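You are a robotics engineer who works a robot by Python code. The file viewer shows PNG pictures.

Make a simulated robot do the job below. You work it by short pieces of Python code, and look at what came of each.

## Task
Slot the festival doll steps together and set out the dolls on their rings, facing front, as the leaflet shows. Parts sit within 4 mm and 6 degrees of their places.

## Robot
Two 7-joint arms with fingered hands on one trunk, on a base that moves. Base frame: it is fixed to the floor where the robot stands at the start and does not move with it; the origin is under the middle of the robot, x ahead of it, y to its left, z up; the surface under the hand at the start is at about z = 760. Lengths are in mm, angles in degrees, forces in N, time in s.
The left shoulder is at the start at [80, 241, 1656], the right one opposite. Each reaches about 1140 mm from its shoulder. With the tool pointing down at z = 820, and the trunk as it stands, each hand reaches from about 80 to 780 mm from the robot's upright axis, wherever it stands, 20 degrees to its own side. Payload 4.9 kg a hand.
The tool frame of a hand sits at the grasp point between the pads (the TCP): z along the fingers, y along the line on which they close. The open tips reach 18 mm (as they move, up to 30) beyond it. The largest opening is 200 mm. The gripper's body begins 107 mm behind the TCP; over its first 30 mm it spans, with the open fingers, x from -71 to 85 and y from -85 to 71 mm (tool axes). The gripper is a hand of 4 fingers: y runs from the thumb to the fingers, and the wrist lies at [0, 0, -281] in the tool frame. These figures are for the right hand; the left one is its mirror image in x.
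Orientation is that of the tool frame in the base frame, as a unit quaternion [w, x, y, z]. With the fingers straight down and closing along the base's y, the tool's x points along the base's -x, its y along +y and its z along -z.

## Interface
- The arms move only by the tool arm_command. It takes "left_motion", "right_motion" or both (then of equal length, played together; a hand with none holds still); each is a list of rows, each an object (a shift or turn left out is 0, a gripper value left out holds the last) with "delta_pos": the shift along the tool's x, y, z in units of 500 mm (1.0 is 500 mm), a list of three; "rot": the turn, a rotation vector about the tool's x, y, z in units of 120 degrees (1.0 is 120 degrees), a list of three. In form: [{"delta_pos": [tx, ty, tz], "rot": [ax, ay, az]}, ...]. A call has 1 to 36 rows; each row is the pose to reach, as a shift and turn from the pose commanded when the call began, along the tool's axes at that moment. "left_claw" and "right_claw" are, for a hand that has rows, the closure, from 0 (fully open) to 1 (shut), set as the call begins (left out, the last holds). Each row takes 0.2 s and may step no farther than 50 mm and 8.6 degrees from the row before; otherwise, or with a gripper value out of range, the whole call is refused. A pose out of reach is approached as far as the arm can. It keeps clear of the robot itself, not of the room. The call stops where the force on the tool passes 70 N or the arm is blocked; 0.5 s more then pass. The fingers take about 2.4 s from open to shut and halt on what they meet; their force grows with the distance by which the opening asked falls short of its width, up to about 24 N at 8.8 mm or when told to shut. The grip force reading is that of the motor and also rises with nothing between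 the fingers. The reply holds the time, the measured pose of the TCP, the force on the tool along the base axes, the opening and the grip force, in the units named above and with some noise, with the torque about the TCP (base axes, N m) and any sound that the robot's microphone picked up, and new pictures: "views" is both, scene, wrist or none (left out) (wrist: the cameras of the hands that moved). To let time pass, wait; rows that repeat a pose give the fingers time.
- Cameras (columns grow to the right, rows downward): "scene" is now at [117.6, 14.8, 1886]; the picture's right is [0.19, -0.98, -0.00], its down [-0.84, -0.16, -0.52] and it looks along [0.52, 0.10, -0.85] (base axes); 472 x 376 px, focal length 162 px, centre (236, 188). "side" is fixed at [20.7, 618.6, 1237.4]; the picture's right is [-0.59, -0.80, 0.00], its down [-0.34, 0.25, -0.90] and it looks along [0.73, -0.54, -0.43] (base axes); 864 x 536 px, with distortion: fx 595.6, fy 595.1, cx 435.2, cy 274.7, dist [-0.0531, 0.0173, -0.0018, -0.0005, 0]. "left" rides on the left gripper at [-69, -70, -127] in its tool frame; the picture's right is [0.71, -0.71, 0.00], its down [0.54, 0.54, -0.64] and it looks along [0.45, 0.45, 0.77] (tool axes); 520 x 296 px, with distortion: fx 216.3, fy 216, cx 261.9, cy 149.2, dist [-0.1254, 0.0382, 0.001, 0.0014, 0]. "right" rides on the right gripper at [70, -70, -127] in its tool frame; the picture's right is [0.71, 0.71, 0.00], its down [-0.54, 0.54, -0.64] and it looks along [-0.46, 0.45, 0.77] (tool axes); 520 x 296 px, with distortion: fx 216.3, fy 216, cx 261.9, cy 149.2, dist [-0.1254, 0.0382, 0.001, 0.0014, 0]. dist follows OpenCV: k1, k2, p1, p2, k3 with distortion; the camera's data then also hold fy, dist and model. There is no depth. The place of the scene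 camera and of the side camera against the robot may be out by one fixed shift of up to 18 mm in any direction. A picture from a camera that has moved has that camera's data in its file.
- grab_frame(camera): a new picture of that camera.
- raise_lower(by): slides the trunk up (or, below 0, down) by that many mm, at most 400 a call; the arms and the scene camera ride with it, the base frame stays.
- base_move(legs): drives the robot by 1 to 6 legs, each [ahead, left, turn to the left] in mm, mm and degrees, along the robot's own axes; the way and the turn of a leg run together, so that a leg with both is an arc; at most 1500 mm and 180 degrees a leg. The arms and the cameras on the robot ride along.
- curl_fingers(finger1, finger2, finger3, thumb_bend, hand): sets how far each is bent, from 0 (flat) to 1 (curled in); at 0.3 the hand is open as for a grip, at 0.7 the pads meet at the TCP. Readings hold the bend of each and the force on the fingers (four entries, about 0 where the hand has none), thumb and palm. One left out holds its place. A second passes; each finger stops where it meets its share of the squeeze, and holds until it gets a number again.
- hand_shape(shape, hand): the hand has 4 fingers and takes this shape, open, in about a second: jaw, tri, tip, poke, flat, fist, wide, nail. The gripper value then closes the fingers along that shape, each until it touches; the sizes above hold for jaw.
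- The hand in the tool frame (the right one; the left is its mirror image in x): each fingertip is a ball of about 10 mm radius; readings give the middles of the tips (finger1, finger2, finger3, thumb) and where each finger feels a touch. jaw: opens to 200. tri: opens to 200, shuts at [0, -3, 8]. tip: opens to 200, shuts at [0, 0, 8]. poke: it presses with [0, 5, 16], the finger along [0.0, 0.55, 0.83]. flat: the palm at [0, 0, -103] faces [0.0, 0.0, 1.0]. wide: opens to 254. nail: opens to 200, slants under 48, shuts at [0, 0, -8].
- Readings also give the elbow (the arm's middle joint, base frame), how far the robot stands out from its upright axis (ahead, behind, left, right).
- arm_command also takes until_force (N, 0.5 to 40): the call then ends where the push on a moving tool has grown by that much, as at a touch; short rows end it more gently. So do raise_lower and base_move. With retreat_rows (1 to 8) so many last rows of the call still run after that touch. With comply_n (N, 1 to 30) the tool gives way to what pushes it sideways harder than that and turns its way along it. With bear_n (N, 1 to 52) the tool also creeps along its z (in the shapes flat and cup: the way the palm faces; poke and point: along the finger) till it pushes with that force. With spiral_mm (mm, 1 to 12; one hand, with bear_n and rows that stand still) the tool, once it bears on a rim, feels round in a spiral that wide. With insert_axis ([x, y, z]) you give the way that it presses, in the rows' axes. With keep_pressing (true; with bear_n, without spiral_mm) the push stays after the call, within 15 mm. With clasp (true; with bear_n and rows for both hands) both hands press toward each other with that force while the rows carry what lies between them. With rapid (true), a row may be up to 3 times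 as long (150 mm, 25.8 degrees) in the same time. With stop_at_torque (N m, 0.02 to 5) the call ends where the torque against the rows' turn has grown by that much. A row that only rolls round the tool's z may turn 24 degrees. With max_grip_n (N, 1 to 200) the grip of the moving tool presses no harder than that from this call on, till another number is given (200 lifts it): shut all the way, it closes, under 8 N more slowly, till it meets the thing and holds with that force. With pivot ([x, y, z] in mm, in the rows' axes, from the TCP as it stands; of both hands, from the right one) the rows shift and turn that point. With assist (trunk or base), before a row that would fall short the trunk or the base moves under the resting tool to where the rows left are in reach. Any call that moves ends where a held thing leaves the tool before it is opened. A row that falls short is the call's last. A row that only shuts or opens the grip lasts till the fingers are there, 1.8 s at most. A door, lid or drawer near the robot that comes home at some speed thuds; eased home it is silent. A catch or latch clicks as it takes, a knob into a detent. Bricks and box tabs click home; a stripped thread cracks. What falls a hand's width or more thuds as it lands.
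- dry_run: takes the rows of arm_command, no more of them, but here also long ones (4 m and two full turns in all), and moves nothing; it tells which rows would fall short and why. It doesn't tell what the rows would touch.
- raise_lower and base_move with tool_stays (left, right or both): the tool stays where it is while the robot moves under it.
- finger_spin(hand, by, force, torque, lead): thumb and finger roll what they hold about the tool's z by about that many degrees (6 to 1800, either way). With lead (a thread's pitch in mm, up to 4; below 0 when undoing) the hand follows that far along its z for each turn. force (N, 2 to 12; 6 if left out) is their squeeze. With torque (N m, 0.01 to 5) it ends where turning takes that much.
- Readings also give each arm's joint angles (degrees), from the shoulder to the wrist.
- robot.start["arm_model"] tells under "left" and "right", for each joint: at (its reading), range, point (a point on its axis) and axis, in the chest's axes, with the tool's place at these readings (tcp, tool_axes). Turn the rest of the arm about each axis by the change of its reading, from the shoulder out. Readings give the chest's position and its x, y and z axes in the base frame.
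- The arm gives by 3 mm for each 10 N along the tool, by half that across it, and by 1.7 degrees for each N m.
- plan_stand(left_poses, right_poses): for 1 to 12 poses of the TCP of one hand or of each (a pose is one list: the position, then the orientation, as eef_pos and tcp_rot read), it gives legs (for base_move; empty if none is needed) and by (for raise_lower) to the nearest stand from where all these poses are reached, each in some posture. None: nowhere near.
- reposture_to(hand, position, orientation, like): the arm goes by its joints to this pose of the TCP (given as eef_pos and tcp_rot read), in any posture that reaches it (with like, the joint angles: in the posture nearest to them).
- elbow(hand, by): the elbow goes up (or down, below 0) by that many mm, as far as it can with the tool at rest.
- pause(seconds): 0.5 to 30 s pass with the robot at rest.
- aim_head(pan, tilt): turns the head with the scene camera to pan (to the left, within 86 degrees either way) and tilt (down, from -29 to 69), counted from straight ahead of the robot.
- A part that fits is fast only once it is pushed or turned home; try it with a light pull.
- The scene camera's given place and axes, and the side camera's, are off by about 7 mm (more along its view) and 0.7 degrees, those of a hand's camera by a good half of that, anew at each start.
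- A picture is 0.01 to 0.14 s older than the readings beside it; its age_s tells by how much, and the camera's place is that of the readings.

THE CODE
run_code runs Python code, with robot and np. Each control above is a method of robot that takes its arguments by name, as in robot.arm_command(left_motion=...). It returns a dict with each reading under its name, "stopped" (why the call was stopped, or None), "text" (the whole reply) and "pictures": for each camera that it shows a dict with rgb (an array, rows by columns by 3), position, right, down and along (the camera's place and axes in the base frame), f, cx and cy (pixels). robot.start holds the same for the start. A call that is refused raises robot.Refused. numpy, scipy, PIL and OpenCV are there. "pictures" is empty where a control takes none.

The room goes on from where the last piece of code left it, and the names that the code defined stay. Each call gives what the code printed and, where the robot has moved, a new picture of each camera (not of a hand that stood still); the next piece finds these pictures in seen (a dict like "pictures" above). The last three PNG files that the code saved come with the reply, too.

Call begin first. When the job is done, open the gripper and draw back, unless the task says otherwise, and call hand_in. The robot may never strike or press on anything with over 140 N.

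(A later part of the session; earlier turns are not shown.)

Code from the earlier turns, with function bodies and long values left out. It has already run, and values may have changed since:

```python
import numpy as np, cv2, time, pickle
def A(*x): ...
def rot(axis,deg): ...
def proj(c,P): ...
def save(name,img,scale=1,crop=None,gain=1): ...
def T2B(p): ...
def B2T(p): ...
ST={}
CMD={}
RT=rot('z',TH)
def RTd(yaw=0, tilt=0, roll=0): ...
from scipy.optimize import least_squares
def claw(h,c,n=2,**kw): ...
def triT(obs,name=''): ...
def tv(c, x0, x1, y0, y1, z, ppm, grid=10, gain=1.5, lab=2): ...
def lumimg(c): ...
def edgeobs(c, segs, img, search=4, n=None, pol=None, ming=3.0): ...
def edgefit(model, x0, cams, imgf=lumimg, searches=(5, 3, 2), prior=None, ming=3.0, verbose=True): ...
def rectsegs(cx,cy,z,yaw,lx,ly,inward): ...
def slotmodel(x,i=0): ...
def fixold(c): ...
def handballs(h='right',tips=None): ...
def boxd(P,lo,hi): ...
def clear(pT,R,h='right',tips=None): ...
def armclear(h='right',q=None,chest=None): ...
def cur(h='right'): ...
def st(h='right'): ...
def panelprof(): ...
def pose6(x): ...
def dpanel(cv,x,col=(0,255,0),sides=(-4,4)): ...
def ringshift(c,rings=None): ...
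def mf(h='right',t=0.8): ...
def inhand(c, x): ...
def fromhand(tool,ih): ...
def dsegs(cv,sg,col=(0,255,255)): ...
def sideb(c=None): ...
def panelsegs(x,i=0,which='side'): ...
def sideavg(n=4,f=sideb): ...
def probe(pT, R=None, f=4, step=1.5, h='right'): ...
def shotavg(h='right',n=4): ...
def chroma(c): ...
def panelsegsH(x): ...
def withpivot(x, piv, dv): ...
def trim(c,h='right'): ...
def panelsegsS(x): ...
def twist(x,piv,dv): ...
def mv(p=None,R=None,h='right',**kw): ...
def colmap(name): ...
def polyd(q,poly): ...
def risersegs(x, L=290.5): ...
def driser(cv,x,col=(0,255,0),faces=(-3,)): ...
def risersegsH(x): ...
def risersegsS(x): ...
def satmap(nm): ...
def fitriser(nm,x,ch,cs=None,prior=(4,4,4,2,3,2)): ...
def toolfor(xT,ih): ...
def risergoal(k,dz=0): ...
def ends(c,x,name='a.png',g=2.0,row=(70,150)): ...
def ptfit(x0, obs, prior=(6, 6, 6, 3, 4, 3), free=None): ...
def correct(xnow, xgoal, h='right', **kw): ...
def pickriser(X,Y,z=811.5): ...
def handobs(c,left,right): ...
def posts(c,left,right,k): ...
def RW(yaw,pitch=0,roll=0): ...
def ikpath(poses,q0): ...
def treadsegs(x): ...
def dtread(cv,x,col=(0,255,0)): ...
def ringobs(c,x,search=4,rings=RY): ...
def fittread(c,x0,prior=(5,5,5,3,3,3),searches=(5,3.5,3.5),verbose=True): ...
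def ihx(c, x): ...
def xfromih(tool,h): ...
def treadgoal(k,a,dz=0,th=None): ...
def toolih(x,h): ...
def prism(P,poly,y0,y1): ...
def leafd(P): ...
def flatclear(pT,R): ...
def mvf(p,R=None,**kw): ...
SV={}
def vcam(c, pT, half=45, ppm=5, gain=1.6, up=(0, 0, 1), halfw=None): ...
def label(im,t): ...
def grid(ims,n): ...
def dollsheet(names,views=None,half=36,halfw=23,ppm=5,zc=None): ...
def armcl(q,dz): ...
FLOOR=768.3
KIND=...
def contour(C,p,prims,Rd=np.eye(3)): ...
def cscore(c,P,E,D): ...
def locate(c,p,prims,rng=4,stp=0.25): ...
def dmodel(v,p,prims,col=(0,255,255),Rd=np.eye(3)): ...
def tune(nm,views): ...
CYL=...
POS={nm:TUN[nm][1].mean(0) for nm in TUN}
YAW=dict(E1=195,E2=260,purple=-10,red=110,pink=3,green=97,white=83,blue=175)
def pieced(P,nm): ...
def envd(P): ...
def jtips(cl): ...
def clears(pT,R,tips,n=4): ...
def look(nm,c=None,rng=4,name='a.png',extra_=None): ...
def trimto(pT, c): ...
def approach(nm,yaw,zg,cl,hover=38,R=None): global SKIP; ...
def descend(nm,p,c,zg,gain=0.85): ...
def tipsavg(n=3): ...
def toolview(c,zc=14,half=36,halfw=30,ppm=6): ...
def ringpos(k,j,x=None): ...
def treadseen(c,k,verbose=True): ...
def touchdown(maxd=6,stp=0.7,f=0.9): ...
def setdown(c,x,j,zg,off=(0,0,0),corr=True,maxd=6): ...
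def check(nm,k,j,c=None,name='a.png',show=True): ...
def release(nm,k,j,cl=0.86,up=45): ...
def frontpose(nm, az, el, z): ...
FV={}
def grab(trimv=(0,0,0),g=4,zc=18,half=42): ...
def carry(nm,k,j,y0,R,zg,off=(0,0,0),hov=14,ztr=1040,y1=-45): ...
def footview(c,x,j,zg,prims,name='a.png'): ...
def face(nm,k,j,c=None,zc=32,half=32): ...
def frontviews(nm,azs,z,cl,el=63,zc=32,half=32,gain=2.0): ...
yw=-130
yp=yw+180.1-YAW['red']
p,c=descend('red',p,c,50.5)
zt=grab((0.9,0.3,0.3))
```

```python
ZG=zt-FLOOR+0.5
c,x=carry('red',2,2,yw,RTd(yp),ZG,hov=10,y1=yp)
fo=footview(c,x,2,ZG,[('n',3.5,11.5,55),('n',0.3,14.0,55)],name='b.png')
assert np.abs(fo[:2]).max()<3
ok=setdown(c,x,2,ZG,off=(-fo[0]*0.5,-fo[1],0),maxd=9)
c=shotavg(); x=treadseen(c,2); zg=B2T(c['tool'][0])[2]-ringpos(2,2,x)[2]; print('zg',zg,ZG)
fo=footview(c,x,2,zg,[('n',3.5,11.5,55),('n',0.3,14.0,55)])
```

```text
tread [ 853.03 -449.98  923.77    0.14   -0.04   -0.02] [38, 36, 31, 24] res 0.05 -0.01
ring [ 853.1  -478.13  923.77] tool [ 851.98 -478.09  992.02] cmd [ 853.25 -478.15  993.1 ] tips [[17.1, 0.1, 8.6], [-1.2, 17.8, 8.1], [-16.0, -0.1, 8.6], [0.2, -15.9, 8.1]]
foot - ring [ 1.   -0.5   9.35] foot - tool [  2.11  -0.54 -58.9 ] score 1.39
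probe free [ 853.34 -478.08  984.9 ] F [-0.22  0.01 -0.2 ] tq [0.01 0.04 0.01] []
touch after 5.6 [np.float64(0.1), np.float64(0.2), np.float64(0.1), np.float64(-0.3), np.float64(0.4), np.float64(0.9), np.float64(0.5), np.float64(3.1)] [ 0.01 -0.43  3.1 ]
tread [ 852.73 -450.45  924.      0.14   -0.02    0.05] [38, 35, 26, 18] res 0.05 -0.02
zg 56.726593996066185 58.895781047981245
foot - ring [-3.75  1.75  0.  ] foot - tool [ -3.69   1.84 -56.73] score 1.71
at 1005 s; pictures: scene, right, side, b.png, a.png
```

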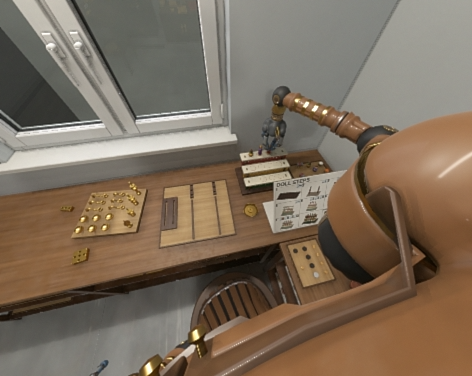

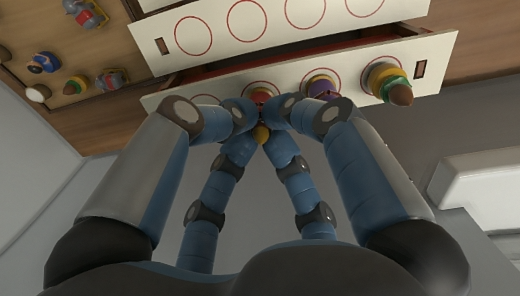

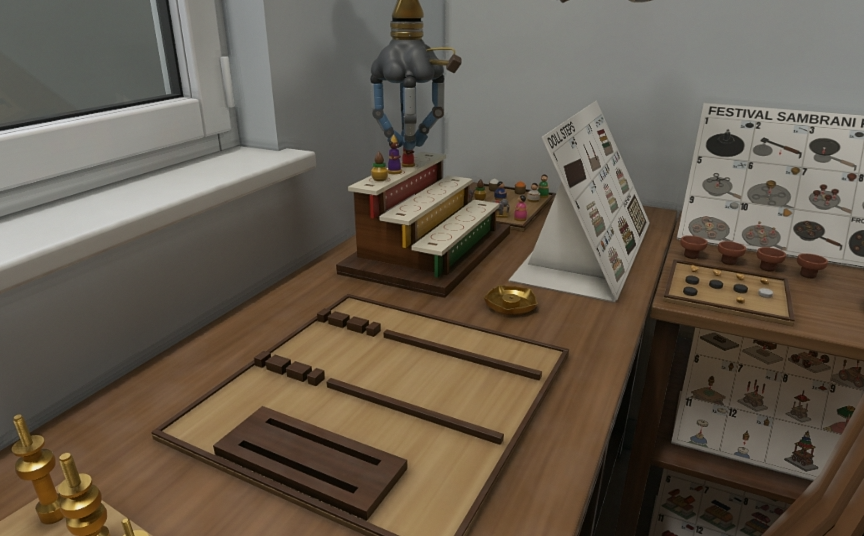

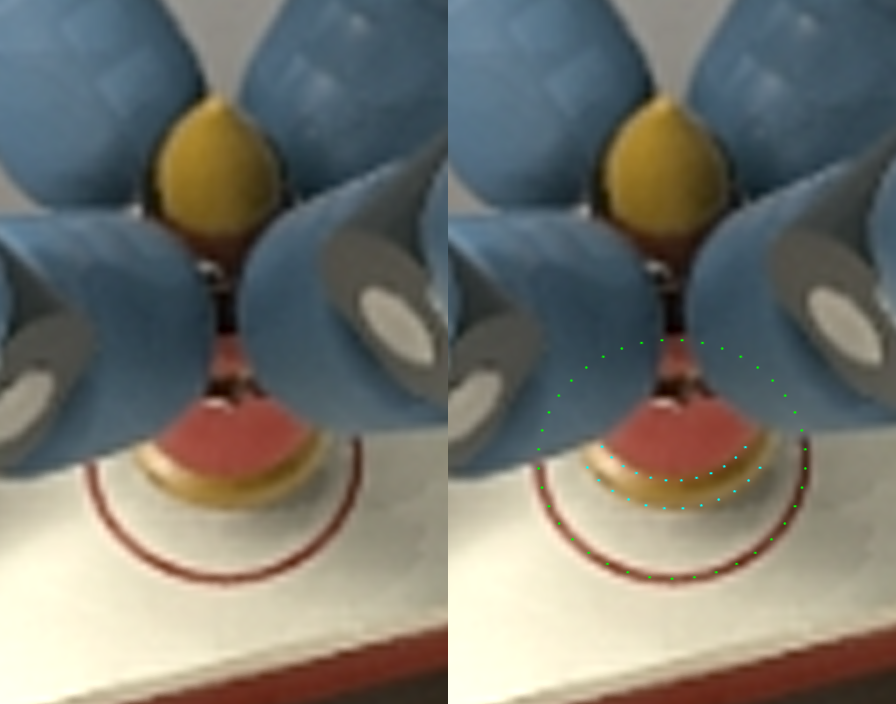

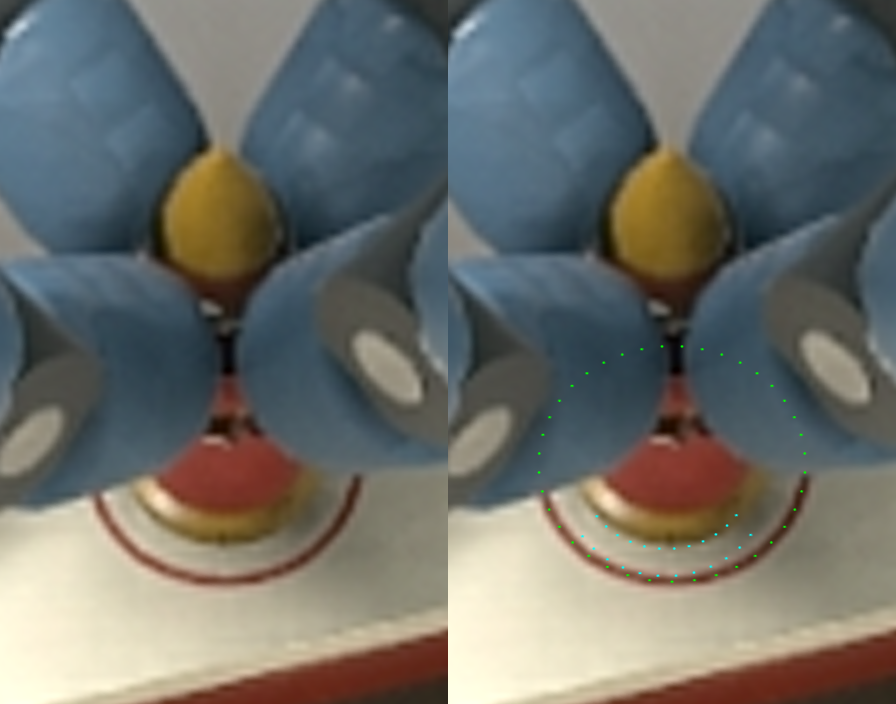

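```python
release('red',2,2,up=42); SKIP=set()
mv(cur()+A(0,0,8),RTd(-45),step=10); claw('right',0.6,4,quiet=True)
i1=face('red',2,2)
mv(cur()+A(-45,0,0),step=15); mv(cur()+A(0,0,-15),step=12)
i2=face('red',2,2)
save('a.png',np.hstack([i1,i2]))
mv(cur()+A(0,0,35),step=15); claw('right',0.8,3,quiet=True)
mv(A(790,-700,1030),RTd(-110),step=25)
SKIP={'K1'}
for yw in range(-180,-89,10): print(yw,clears(POS['K1']+A(0,0,45),RTd(yw),jtips(0.86)))
```

```text
red off [-1.   -0.25] cam az rel. tread 179.3 el 63.7
red off [-3.   -0.25] cam az rel. tread 179.2 el 52.3
-180 [('E2', -3.1), ('blue', 7.6), ('table', 29.6), ('wb', 38.1)]
-170 [('E2', -1.7), ('blue', 2.4), ('table', 29.6), ('wb', 39.2)]
-160 [('blue', -1.7), ('E2', 0.7), ('table', 29.6), ('wb', 42.0)]
-150 [('blue', -3.9), ('E2', 4.5), ('table', 29.6), ('wb', 45.8)]
-140 [('blue', -3.4), ('E2', 5.9), ('table', 29.6), ('wb', 49.9)]
-130 [('blue', -0.3), ('E2', 1.1), ('table', 29.6), ('wb', 48.6)]
-120 [('E2', -1.7), ('blue', 4.3), ('table', 29.6), ('wb', 44.6)]
-110 [('E2', -3.1), ('blue', 9.7), ('table', 29.6), ('wb', 41.0)]
-100 [('E2', -3.6), ('blue', 13.3), ('table', 29.6), ('wb', 38.7)]
-90 [('E2', -3.1), ('blue', 7.6), ('table', 29.6), ('wb', 38.1)]
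at 1019 s; pictures: scene, right, side, a.png
```

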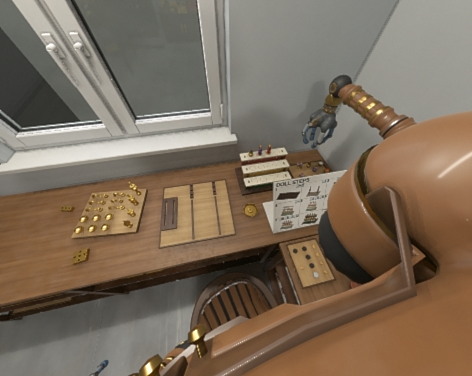

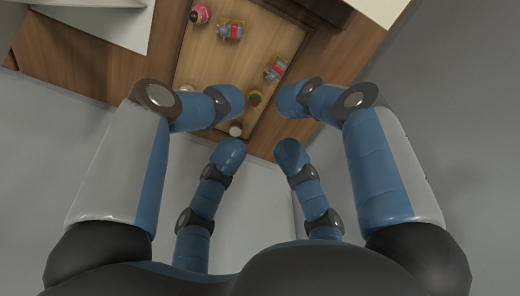

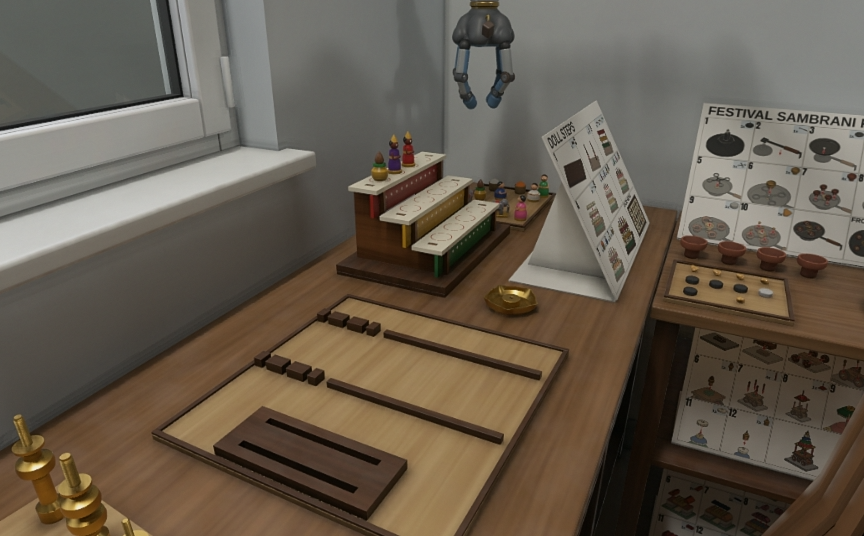

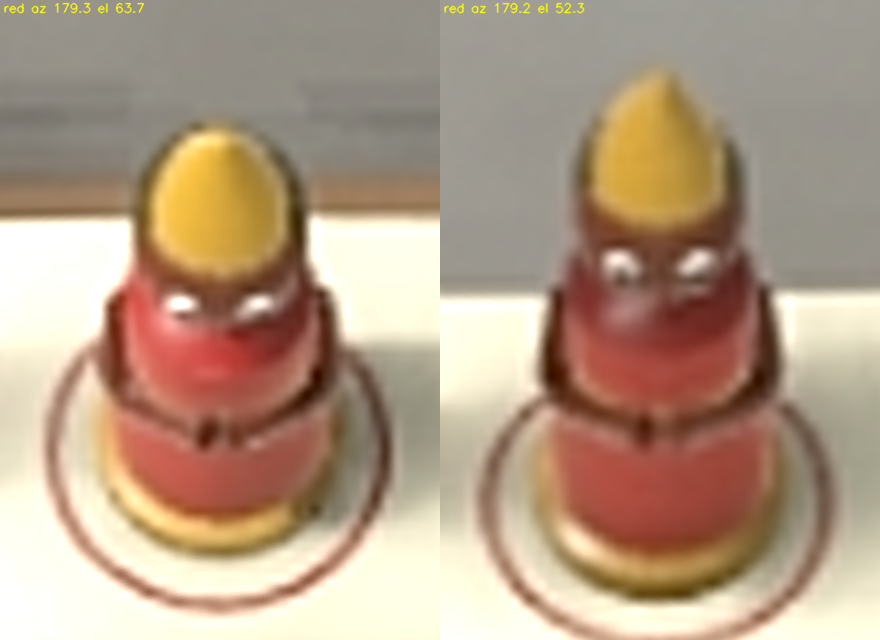

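```python
FV[('red',110)]
ims=[]
for nm in('E1','E2'):
    allv=[(k,v) for k,v in list(SV.items())+list(FV.items())]
    L=[]
    for k,cc in allv:
        uv=proj(cc,T2B(POS[nm]+A(0,0,20)))
        if not(200<uv[0]<330 and 15<uv[1]<190) and not(160<uv[0]<360 and 15<uv[1]<45): continue
        v=vcam(cc,POS[nm]+A(0,0,20),32,5,halfw=30,gain=1.9)
        L.append((v['az'],label(v['im'],'%s %s az%.0f el%.0f'%(nm,k,v['az'],v['el']))))
    L.sort(key=lambda t:t[0]); save('a.png' if nm=='E1' else 'b.png',grid([t[1] for t in L],5))
```

```text
at 1019 s; pictures: a.png, b.png
```

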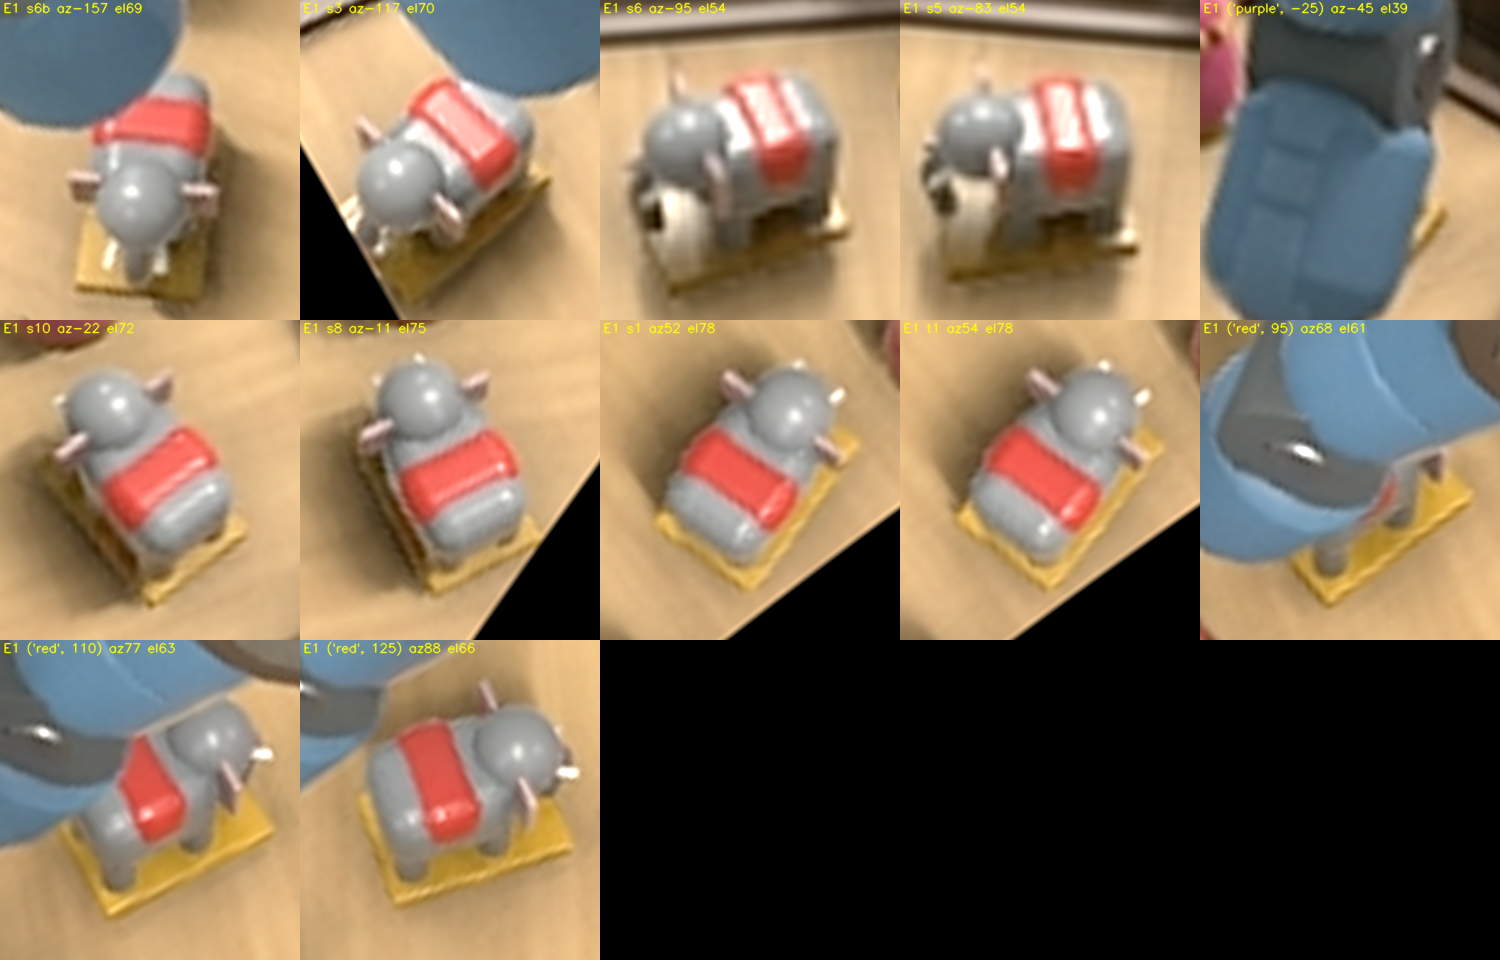

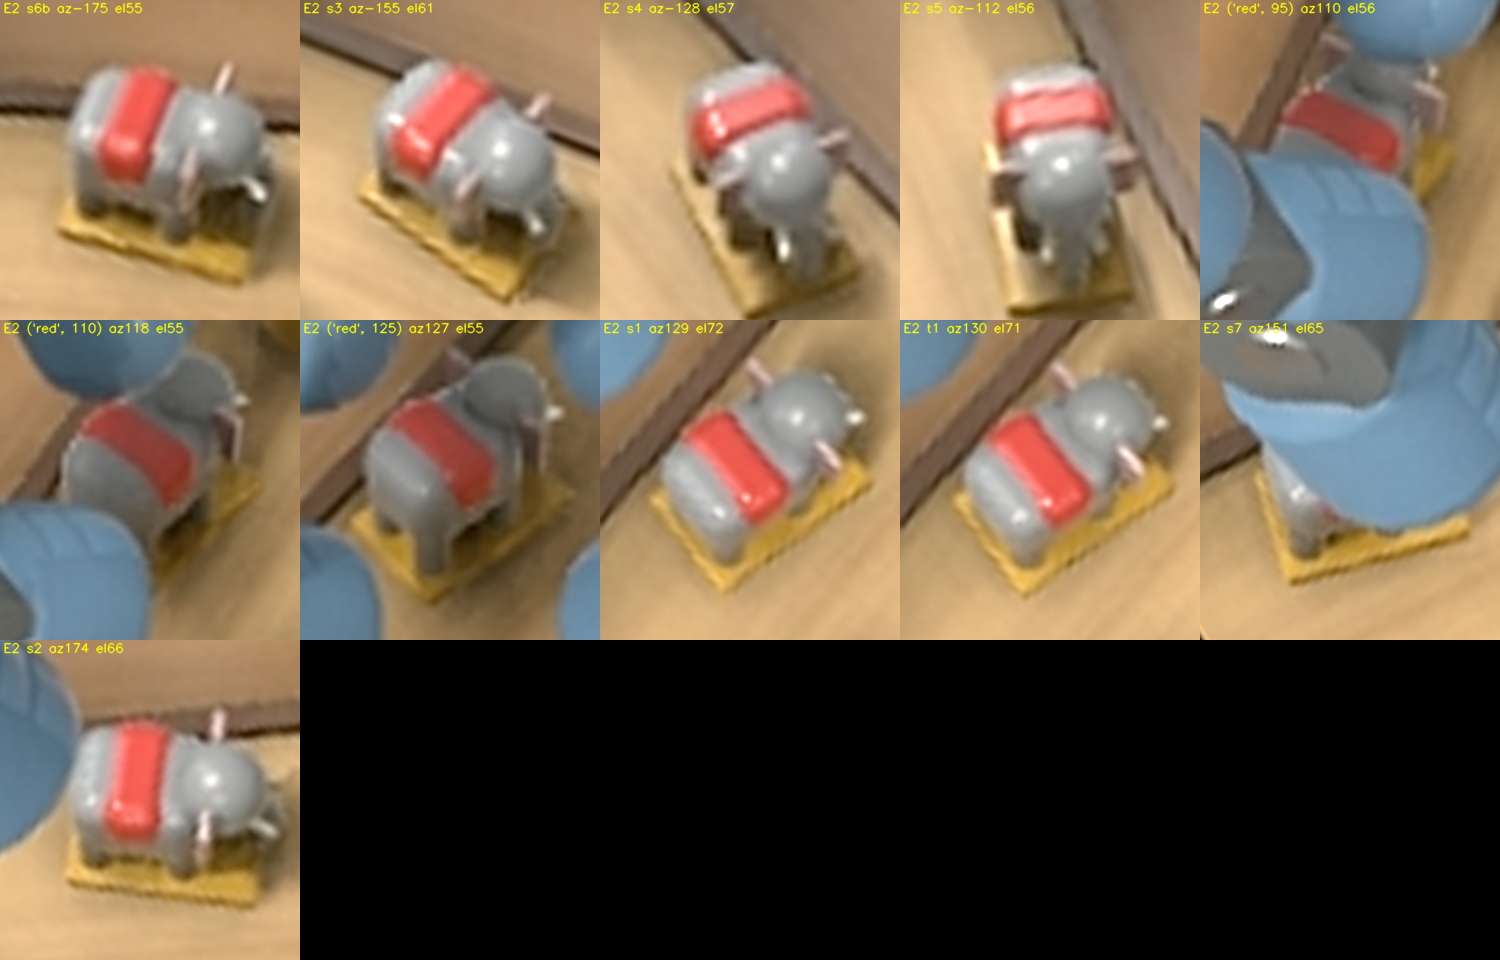

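```python
ALLV={**SV,**FV}
# plate corners: F/B front or back, L/R the elephant's left or right
EP={'E1':{'s6b':dict(FR=(77,288),FL=(196,298),H=(141,203),eR=(72,185),eL=(216,197),Bk=(152,120)),
 's3':dict(FL=(105,303),BL=(249,182),H=(100,185),eR=(62,124),eL=(157,222),Bk=(165,130)),
 's6':dict(FL=(72,291),BL=(250,235),H=(85,140),eR=(78,77),Bk=(167,110)),
 's5':dict(FL=(47,279),BL=(238,252),H=(80,132),eR=(83,68),Bk=(160,113)),
 's10':dict(BL=(148,287),BR=(246,218),H=(108,90),eL=(60,137),eR=(170,58),Bk=(162,155)),
 's8':dict(BL=(133,275),BR=(241,221),H=(121,81),eL=(64,119),eR=(186,59),Bk=(160,150)),
 's1':dict(BL=(55,200),BR=(150,272),FR=(260,122),H=(191,88),eL=(126,55),eR=(238,140),Bk=(140,152)),
 ('red',125):dict(BR=(98,267),FR=(273,213),H=(218,110),eL=(186,45),Bk=(140,125))},
 'E2':{'s6b':dict(BR=(57,235),FR=(244,285),H=(222,135),eL=(228,67),Bk=(140,108)),
 's3':dict(BR=(58,197),FR=(210,303),H=(211,163),eL=(245,97),Bk=(145,112)),
 's4':dict(FR=(150,319),FL=(262,275),H=(184,177),eR=(118,183),eL=(246,137),Bk=(150,112)),
 's5':dict(FR=(108,312),FL=(234,300),H=(164,180),eR=(93,172),eL=(235,150),Bk=(155,112)),
 ('red',125):dict(BL=(47,205),BR=(130,283),FR=(272,178),H=(204,80),Bk=(135,118)),
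 's1':dict(BL=(48,182),BR=(123,273),FR=(271,163),H=(204,93),eL=(154,45),Bk=(135,138)),
 's2':dict(BR=(66,245),FR=(256,267),H=(221,150),eL=(220,72),Bk=(138,128))}}
def efeat(g):
    lx,ly,hx,hz,ex,ey,ez,bx,bz=g
    return dict(FL=(lx,ly,0),FR=(lx,-ly,0),BL=(-lx,ly,0),BR=(-lx,-ly,0),H=(hx,0,hz),eL=(ex,ey,ez),eR=(ex,-ey,ez),Bk=(bx,0,bz))
VV={(nm,k):vcam(ALLV[k],POS[nm]+A(0,0,20),32,5,halfw=30) for nm in EP for k in EP[nm]}
keys=list(VV)
def res(x):
    F=efeat(x[:9]); r=[]
    for i,(nm,k) in enumerate(keys):
        o=9 if nm=='E1' else 12; p=A(x[o],x[o+1],x[15]); R=rot('z',x[o+2]); d=x[16+2*i:18+2*i]
        for f_,uv in EP[nm][k].items(): r+=list((VV[nm,k]['pj'](p+R@A(F[f_]))+d-A(uv))/2.5)
        r+=list(d/4)
    return A(r)
s=least_squares(res,np.r_[19,13,10,32,8,14,36,-5,31,737,-696,195,828,-721,260,768,np.zeros(2*len(keys))],loss='soft_l1')
print(s.x[:9],s.x[9:16],np.median(abs(s.fun))); EG=s.x[:9]; EPOS={'E1':s.x[9:12],'E2':s.x[12:15]}
```

```text
[19.79 12.69 10.1  30.6   7.62 13.38 33.49 -6.14 32.37] [ 733.82 -697.77  195.73  828.06 -725.14  257.01  770.46] 0.43114294833844585
at 1019 s; pictures: none, as the robot has not moved
```

```python
for nm in EPOS: POS[nm]=A(*EPOS[nm][:2],FLOOR); YAW[nm]=EPOS[nm][2]
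CYL['seat']=[(0,17,16.2),(17,23,14),(23,27,10)]; CYL['lady']=[(0,32,15),(32,40,10)]; BALL=dict(seat=(35,9),lady=(48,9.2))
def pieced(P,nm):
    L=P-POS[nm]
    if nm[0]=='E':
        L=L@rot('z',YAW[nm]); return np.minimum.reduce([boxd(L,[-20,-13,0],[20,13,3.5]),boxd(L,[-16,-8,0],[5,8,31])-3.5,np.linalg.norm(L-A(10.1,0,32.8),axis=1)-9,boxd(L,[6.3,-14.5,24],[9,14.5,38]),boxd(L,[15,-6,8],[23,6,30])])
    r=np.hypot(L[:,0],L[:,1]); k=KIND[nm]
    d=[np.hypot(np.maximum(r-rr,0),np.maximum(np.maximum(z0-L[:,2],L[:,2]-z1),0)) for z0,z1,rr in CYL[k]]
    if k in BALL: d.append(np.hypot(r,L[:,2]-BALL[k][0])-BALL[k][1])
    return np.minimum.reduce(d)
for yw in range(-150,-104,5): print(yw,clears(POS['K1']+A(0,0,45.5),RTd(yw),jtips(0.87),3))
p,c=approach('K1',-122,37.5,0.87)
```

```text
-150 [('blue', 0.0), ('E2', 14.1), ('table', 30.1)]
-145 [('blue', -0.1), ('E2', 16.3), ('table', 30.1)]
-140 [('blue', 0.4), ('E2', 15.7), ('table', 30.1)]
-135 [('blue', 1.5), ('E2', 13.8), ('table', 30.1)]
-130 [('blue', 3.0), ('E2', 11.7), ('table', 30.1)]
-125 [('blue', 4.8), ('E2', 9.8), ('table', 30.1)]
-120 [('blue', 7.0), ('E2', 8.2), ('table', 30.1)]
-115 [('E2', 6.9), ('blue', 9.4), ('table', 30.1)]
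-110 [('E2', 5.6), ('blue', 11.9), ('table', 30.1)]
-105 [('E2', 4.7), ('blue', 14.5), ('table', 30.1)]
K1 at [ 817.33 -790.16  768.3 ] moved [-0.5  -0.75  0.  ] score 1.29 tool [ 817.21 -791.3   850.98]
at 1025 s; pictures: scene, right, side, a.png
```

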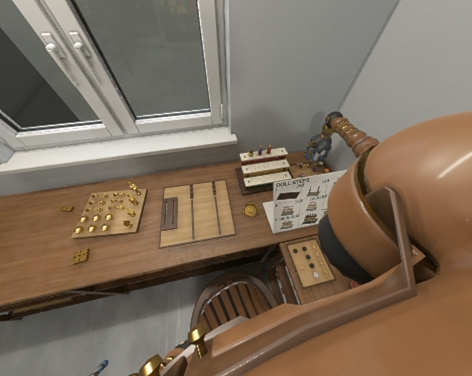

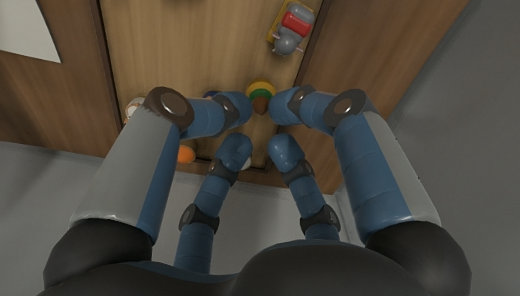

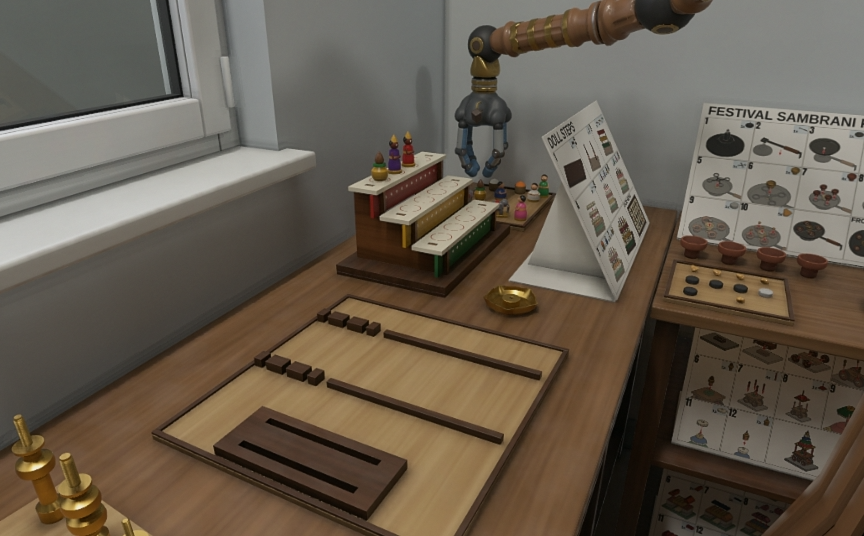

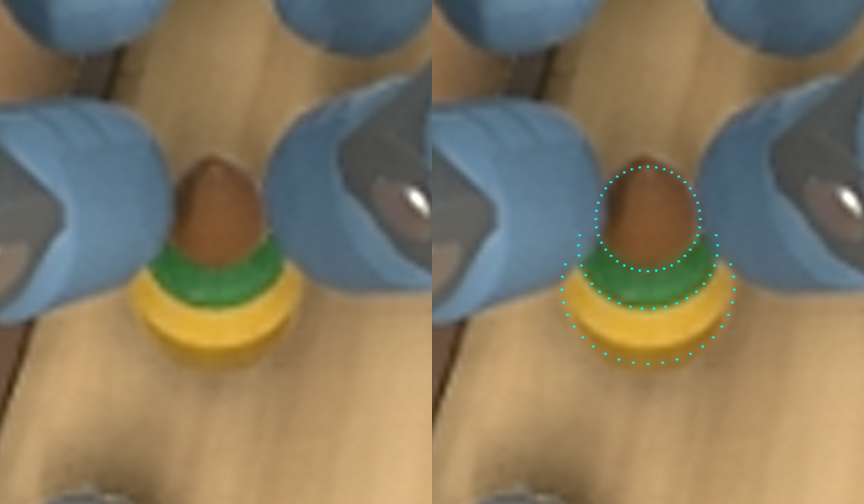

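```python
mv(cur(),RTd(-118),marg=4)
p,c=descend('K1',p+A(0,0.5,0),c,37.3)
e=p-(B2T(c['tool'][0])); print(e)
assert np.abs(e[:2]).max()<2.5
save('b.png',toolview(c,14,36,30,8))
zt=grab((e[0]*0.7,e[1]*0.7,0),zc=14,half=36)
```

```text
probe free [ 818.75 -789.15  813.4 ] F [ 0.11  0.62 -0.6 ] tq [0.02 0.02 0.04] []
K1 at [ 818.83 -789.41  768.3 ] moved [1.5  0.25 0.  ] score 0.97 tool [ 819.08 -789.19  813.53]
piece - tips centre [-0.25 -0.21 -0.23] tips [[23.3, 0.3, 7.3], [-0.1, 23.2, 7.7], [-22.8, 0.2, 8.0], [0.2, -21.7, 8.3]] [0.1, 0.0, 0.0, 0.0, 0.0, 0.0]
[ -0.25  -0.22 -45.23]
right t=1034.6 T=[ 817.62 -788.1   812.6 ] F_T=[-0.01 -0.45  2.7 ] w=16.3 gf=4.0 J=[77.5, 66.6, -86.9, 43.5, 71.3, -75.0, 13.6] elbT=[ 441.08 -652.33 1215.4 ] stop=None
   cmd [ 817.76 -788.18  813.9 ] tips [[15.7, -0.7, 8.1], [0.1, 18.5, 7.0], [-18.5, -0.3, 6.8], [0.5, -15.9, 7.1]] ff [3.8, 3.6, 3.5, 0.0, 2.7, 0.0] tq [-0.01 -0.06 -0.02] {'right_touch': [[9.9, 0.7, 11.8], [-0.1, 11.6, 10.5], [-11.0, 0.6, 10.5], [-0.5, -7.5, 8.8]]}
probe free [ 817.57 -787.96  824.8 ] F [-1.05 -0.69 -0.3 ] tq [ 0.02 -0.    0.  ] []
[[16.6, -0.2, 6.8], [-0.6, 18.2, 7.5], [-18.5, -0.3, 6.8], [0.5, -15.9, 7.1]] [2.1, 3.0, 2.4, 0.0, 3.0, 0.1] tool z at grip 812.5590875364256
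at 1037 s; pictures: scene, right, side, b.png, a.png
```

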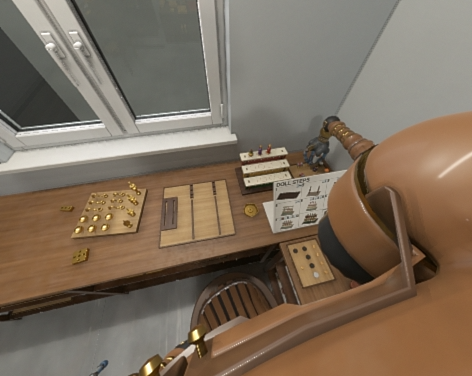

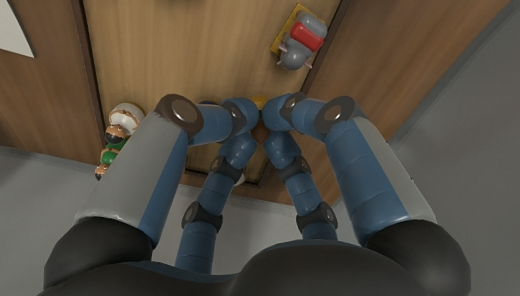

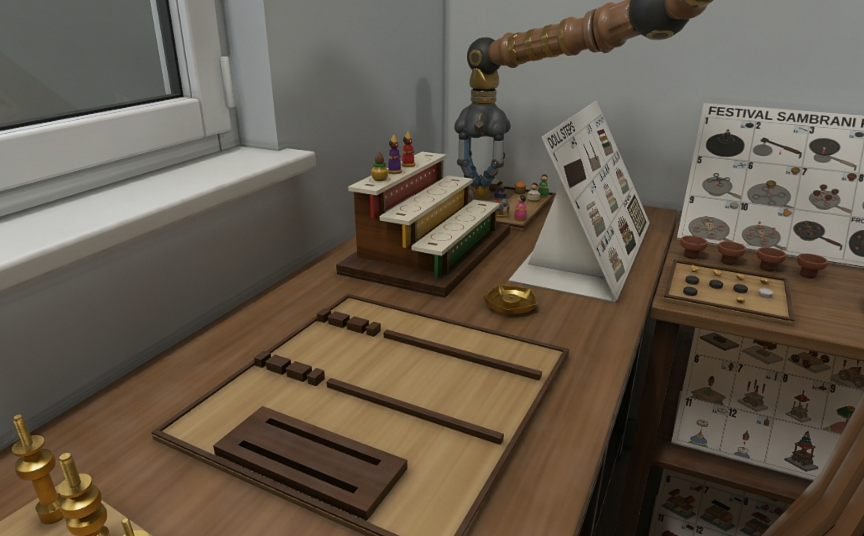

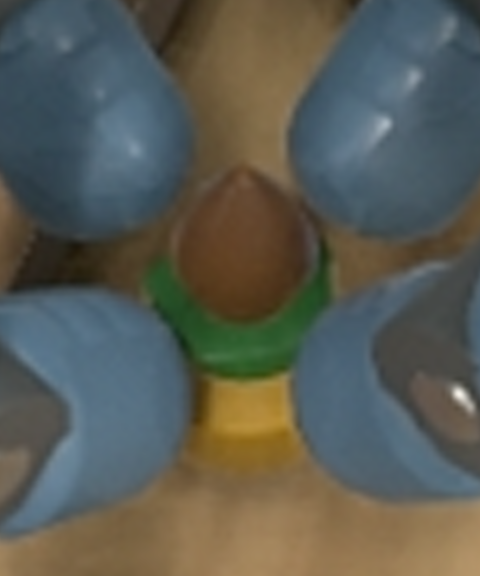

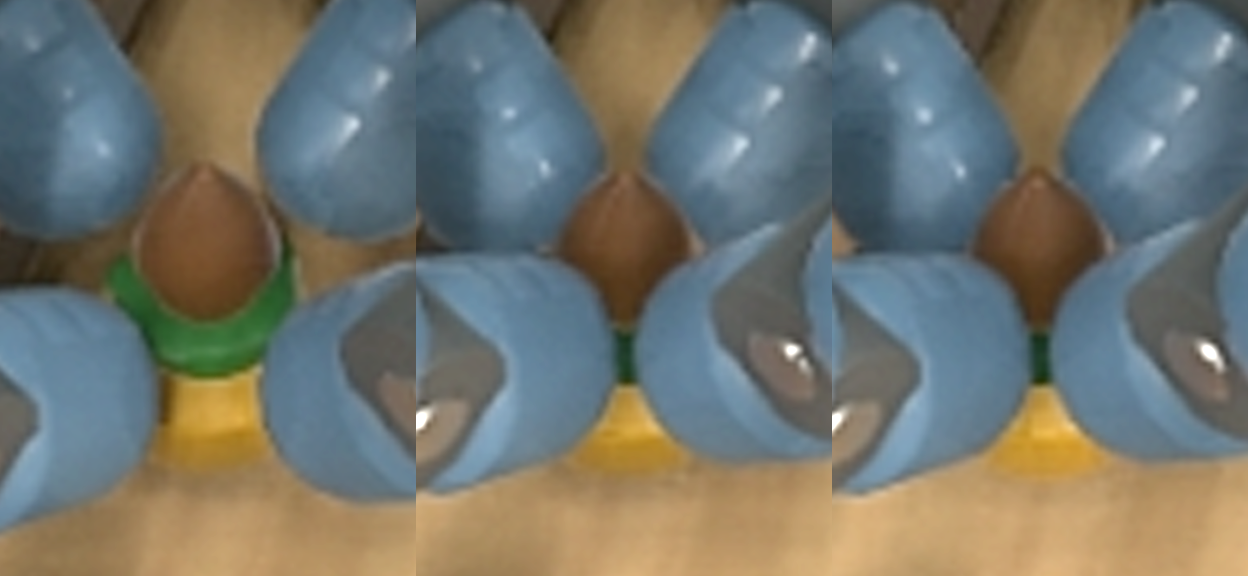

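```python
ZG=zt-FLOOR+1.3
c,x=carry('K1',2,3,-118,RTd(-45),ZG,hov=10)
tc=np.mean(ST['right_fingertips'],0); oo=(RT.T@CMD['right'][1])@A(tc[0],tc[1],0); print(oo,ST['right_finger forces'])
save('b.png',toolview(c,18,40,30,8))
assert min(np.array(ST['right_finger forces'])[[0,1,2,4]])>1 and ST['right_gripper_width']>10
ok=setdown(c,x,3,ZG,off=(0.6-oo[0],-0.4-oo[1],0),maxd=7)
assert ok
release('K1',2,3,up=48); SKIP=set()
claw('right',0.7,4,quiet=True)
im=check('K1',2,3)
```

```text
tread [ 851.87 -450.22  923.94    0.13   -0.07    0.1 ] [37, 31, 24, 26] res 0.05 -0.02
ring [ 852.06 -534.67  923.8 ] tool [ 851.83 -534.49  978.3 ] cmd [ 853.35 -534.45  979.76] tips [[15.9, 0.4, 7.4], [-0.1, 17.3, 7.5], [-16.9, -1.5, 7.8], [0.5, -15.9, 7.1]]
[ 0.16 -0.05 -0.  ] [1.9, 2.8, 2.0, 0.0, 2.9, 0.0]
probe free [ 853.28 -534.22  972.8 ] F [ 0.17 -0.54 -0.5 ] tq [-0.02 -0.04  0.01] []
touch after 3.5 [np.float64(0.1), np.float64(-0.2), np.float64(-0.2), np.float64(-0.4), np.float64(1.0)] [-0.58  0.05  1.04]
K1 off ring [-0.25 -0.75] score 1.51 az -180 el 63
at 1064 s; pictures: scene, right, side, b.png, a.png
```

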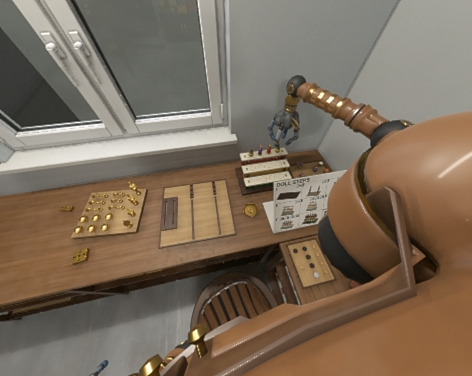

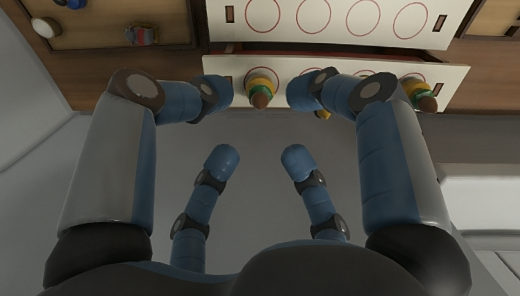

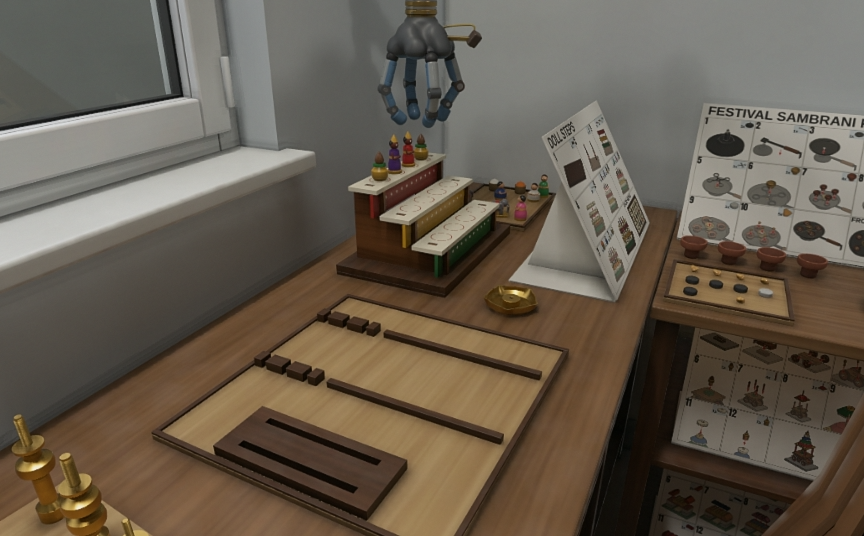

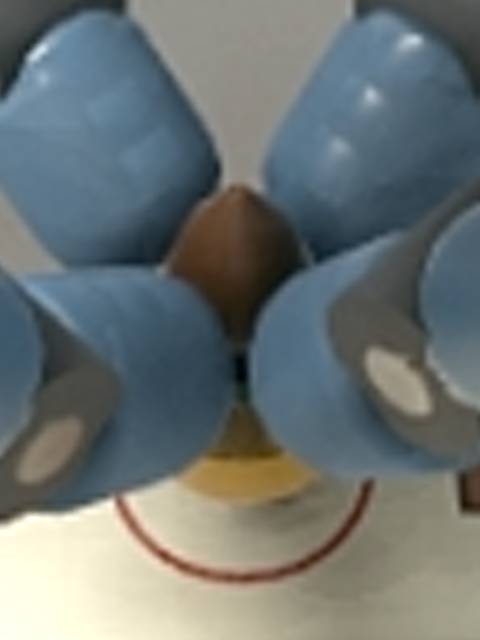

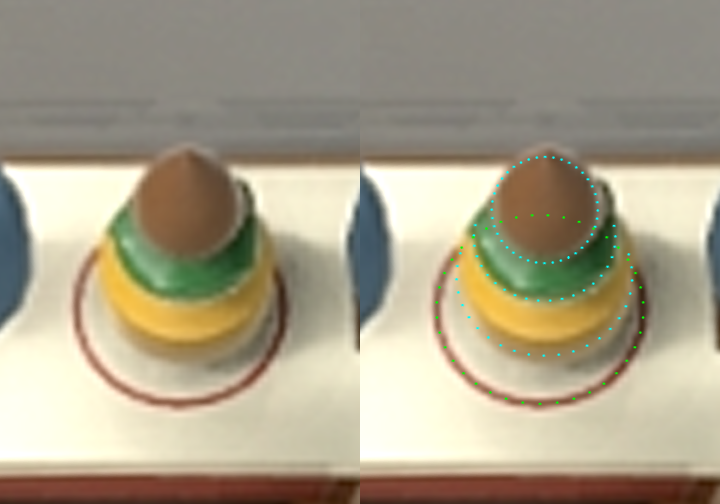

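```python
def econt(C,p,yaw,parts='hbp'):
    R=rot('z',yaw); out=[]
    def seg(a,b,n,m): out.append((A(p)+np.linspace(A(a),A(b),m)@R.T,np.tile(R@A(n),(m,1))))
    if 'h' in parts: out+=contour(C,A(p)+R@A(10.1,0,0),[('s',32.8,8.4)])
    if 'b' in parts:
        for x in(-6.1-EBW,-6.1+EBW): seg((x,-8.5,34.2),(x,8.5,34.2),(1,0,0),20)
    if 'p' in parts:
        L=(C-A(p))@R
        if L[1]>30: seg((-19,12.7,EZ),(19,12.7,EZ),(0,1,0),30)
        if L[1]<-30: seg((-19,-12.7,EZ),(19,-12.7,EZ),(0,1,0),30)
        if L[0]>30: seg((19.8,-12,EZ),(19.8,12,EZ),(1,0,0),22)
        if L[0]<-30: seg((-19.8,-12,EZ),(-19.8,12,EZ),(1,0,0),22)
    return out
EBW=5.3; EZ=0.8
def elocate(c,p,yaw,rng=3,yr=6,parts='hbp'):
    C=B2T(c['position']); g=np.arange(-rng,rng+.01,0.25); D=np.stack(np.meshgrid(g,g,[0.]),-1).reshape(-1,3); best=None
    for dy in np.arange(-yr,yr+.01,0.5):
        cs=econt(C,p,yaw+dy,parts); s=cscore(c,np.vstack([a for a,b in cs]),np.vstack([b for a,b in cs]),D); j=np.argmax(s)
        if best is None or s[j]>best[2]: best=(A(p)+D[j],yaw+dy,s[j])
    return best
def eview(c,p,yaw,ppm=7,half=32,halfw=28,gain=1.8,parts='hbp',ring=None):
    v=vcam(c,A(p)+A(0,0,18),half,ppm,halfw=halfw,gain=gain); im0=v['im'].copy()
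    for P,E in econt(v['C'],p,yaw,parts):
        for q in v['pj'](P): cv2.circle(v['im'],(int(round(q[0]*16)),int(round(q[1]*16))),10,(0,255,255),-1,cv2.LINE_AA,4)
    if ring is not None: dmodel(v,ring,[('c',0,18.75)],(0,255,0))
    return im0,v['im']
ims=[]
for nm,ks in(('E2',['s6b','s3','s5','s1','s2']),('E1',['s6b','s6','s5','s1',('red',125)])):
    for k in ks:
        p,y,s=elocate(ALLV[k],POS[nm],YAW[nm]); print(nm,k,p,round(y,1),round(s,2)); ims.append(eview(ALLV[k],p,y,5)[1])
save('a.png',grid(ims,5))
def epose(p,yaw,tilt=10,xp=-3.5,zp=26,r=26.2):
    Q=rot('z',yaw-180); R=Q@RT.T@RW(-45,-tilt); P=A(p)+Q@A(-xp,0,zp)
    return P-R@A(-r/2,r/2,7.7),RT@R
SKIP={'E2'}
for cl in(0.73,0.785,0.84): print(cl,'pick',clears(*epose(POS['E2'],YAW['E2']),jtips(cl),3),'place',clears(*epose(ringpos(1,0),180),jtips(cl),3))
```

```text
E2 s6b [ 827.81 -724.64  768.3 ] 257.0 1.5
E2 s3 [ 827.81 -725.14  768.3 ] 256.5 1.46
E2 s5 [ 829.06 -722.39  768.3 ] 257.5 1.46
E2 s1 [ 827.56 -724.64  768.3 ] 257.0 1.27
E2 s2 [ 825.81 -724.64  768.3 ] 256.5 1.41
E1 s6b [ 733.57 -698.02  768.3 ] 196.2 1.39
E1 s6 [ 734.32 -698.02  768.3 ] 196.7 1.51
E1 s5 [ 733.82 -698.52  768.3 ] 196.7 1.63
E1 s1 [ 733.82 -696.77  768.3 ] 200.2 1.3
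E1 ('red', 125) [ 733.82 -698.77  768.3 ] 194.2 1.33
0.73 pick [('table', 10.5), ('blue', 21.4), ('E1', 30.4)] place [('steps', -0.2), ('purple', 10.5), ('K2', 29.2)]
0.785 pick [('table', 11.2), ('blue', 24.7), ('E1', 32.6)] place [('steps', 3.6), ('purple', 14.1), ('K2', 30.0)]
0.84 pick [('table', 11.9), ('blue', 27.7), ('E1', 35.3)] place [('steps', 7.4), ('purple', 18.0), ('K2', 30.8)]
at 1064 s; pictures: a.png
```

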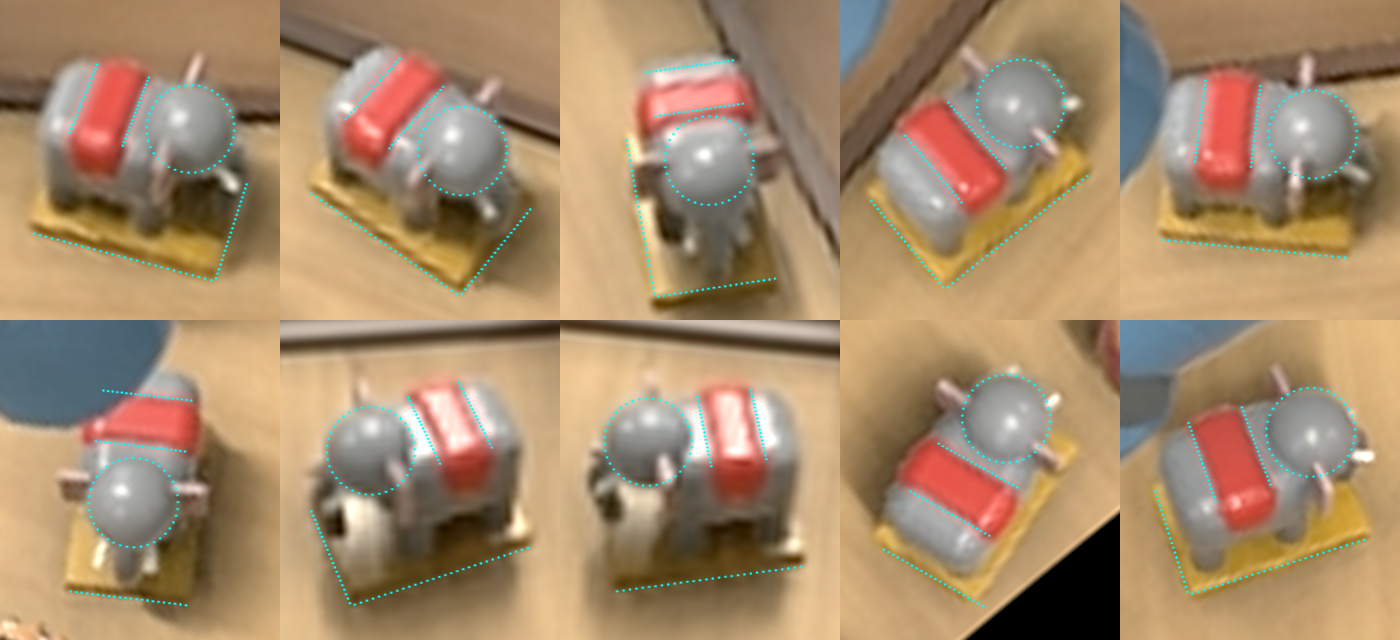

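```python
def epose(p,yaw,tilt=13,xp=-3.5,zp=26.5,r=26.2):
    Q=rot('z',yaw-180); R=Q@RT.T@RW(-45,-tilt); P=A(p)+Q@A(-xp,0,zp)
    return P-R@A(-r/2,r/2,7.7),RT@R
YAW['E2']=257.0
for cl in(0.73,0.785): print(cl,'pick',clears(*epose(POS['E2'],YAW['E2']),jtips(cl),3),'place',clears(*epose(ringpos(1,0),180),jtips(cl),3))
mv(A(830,-620,1040),step=25); claw('right',0.73,2,quiet=True)
g,R=epose(POS['E2'],YAW['E2'])
mv(A(g[0],g[1],1000),R,step=20,astep=6); mv(g+A(0,0,45),step=20)
c=shotavg(n=6); p,y,s=elocate(c,POS['E2'],YAW['E2']); print(p,y,s,'tool',B2T(c['tool'][0]),cur())
save('a.png',np.hstack(eview(c,p,y,9))); print(armclear())
```

```text
0.73 pick [('table', 8.7), ('blue', 20.2), ('E1', 30.6)] place [('steps', 1.1), ('purple', 14.0), ('K2', 29.5)]
0.785 pick [('table', 9.6), ('blue', 22.9), ('E1', 32.8)] place [('steps', 4.7), ('purple', 17.4), ('K2', 30.7)]
[ 828.06 -724.89  768.3 ] 255.0 1.3911058 tool [ 823.64 -742.75  841.66] [ 824.4  -741.    843.14]
(89, 'rwall')
at 1072 s; pictures: scene, right, side, a.png
```

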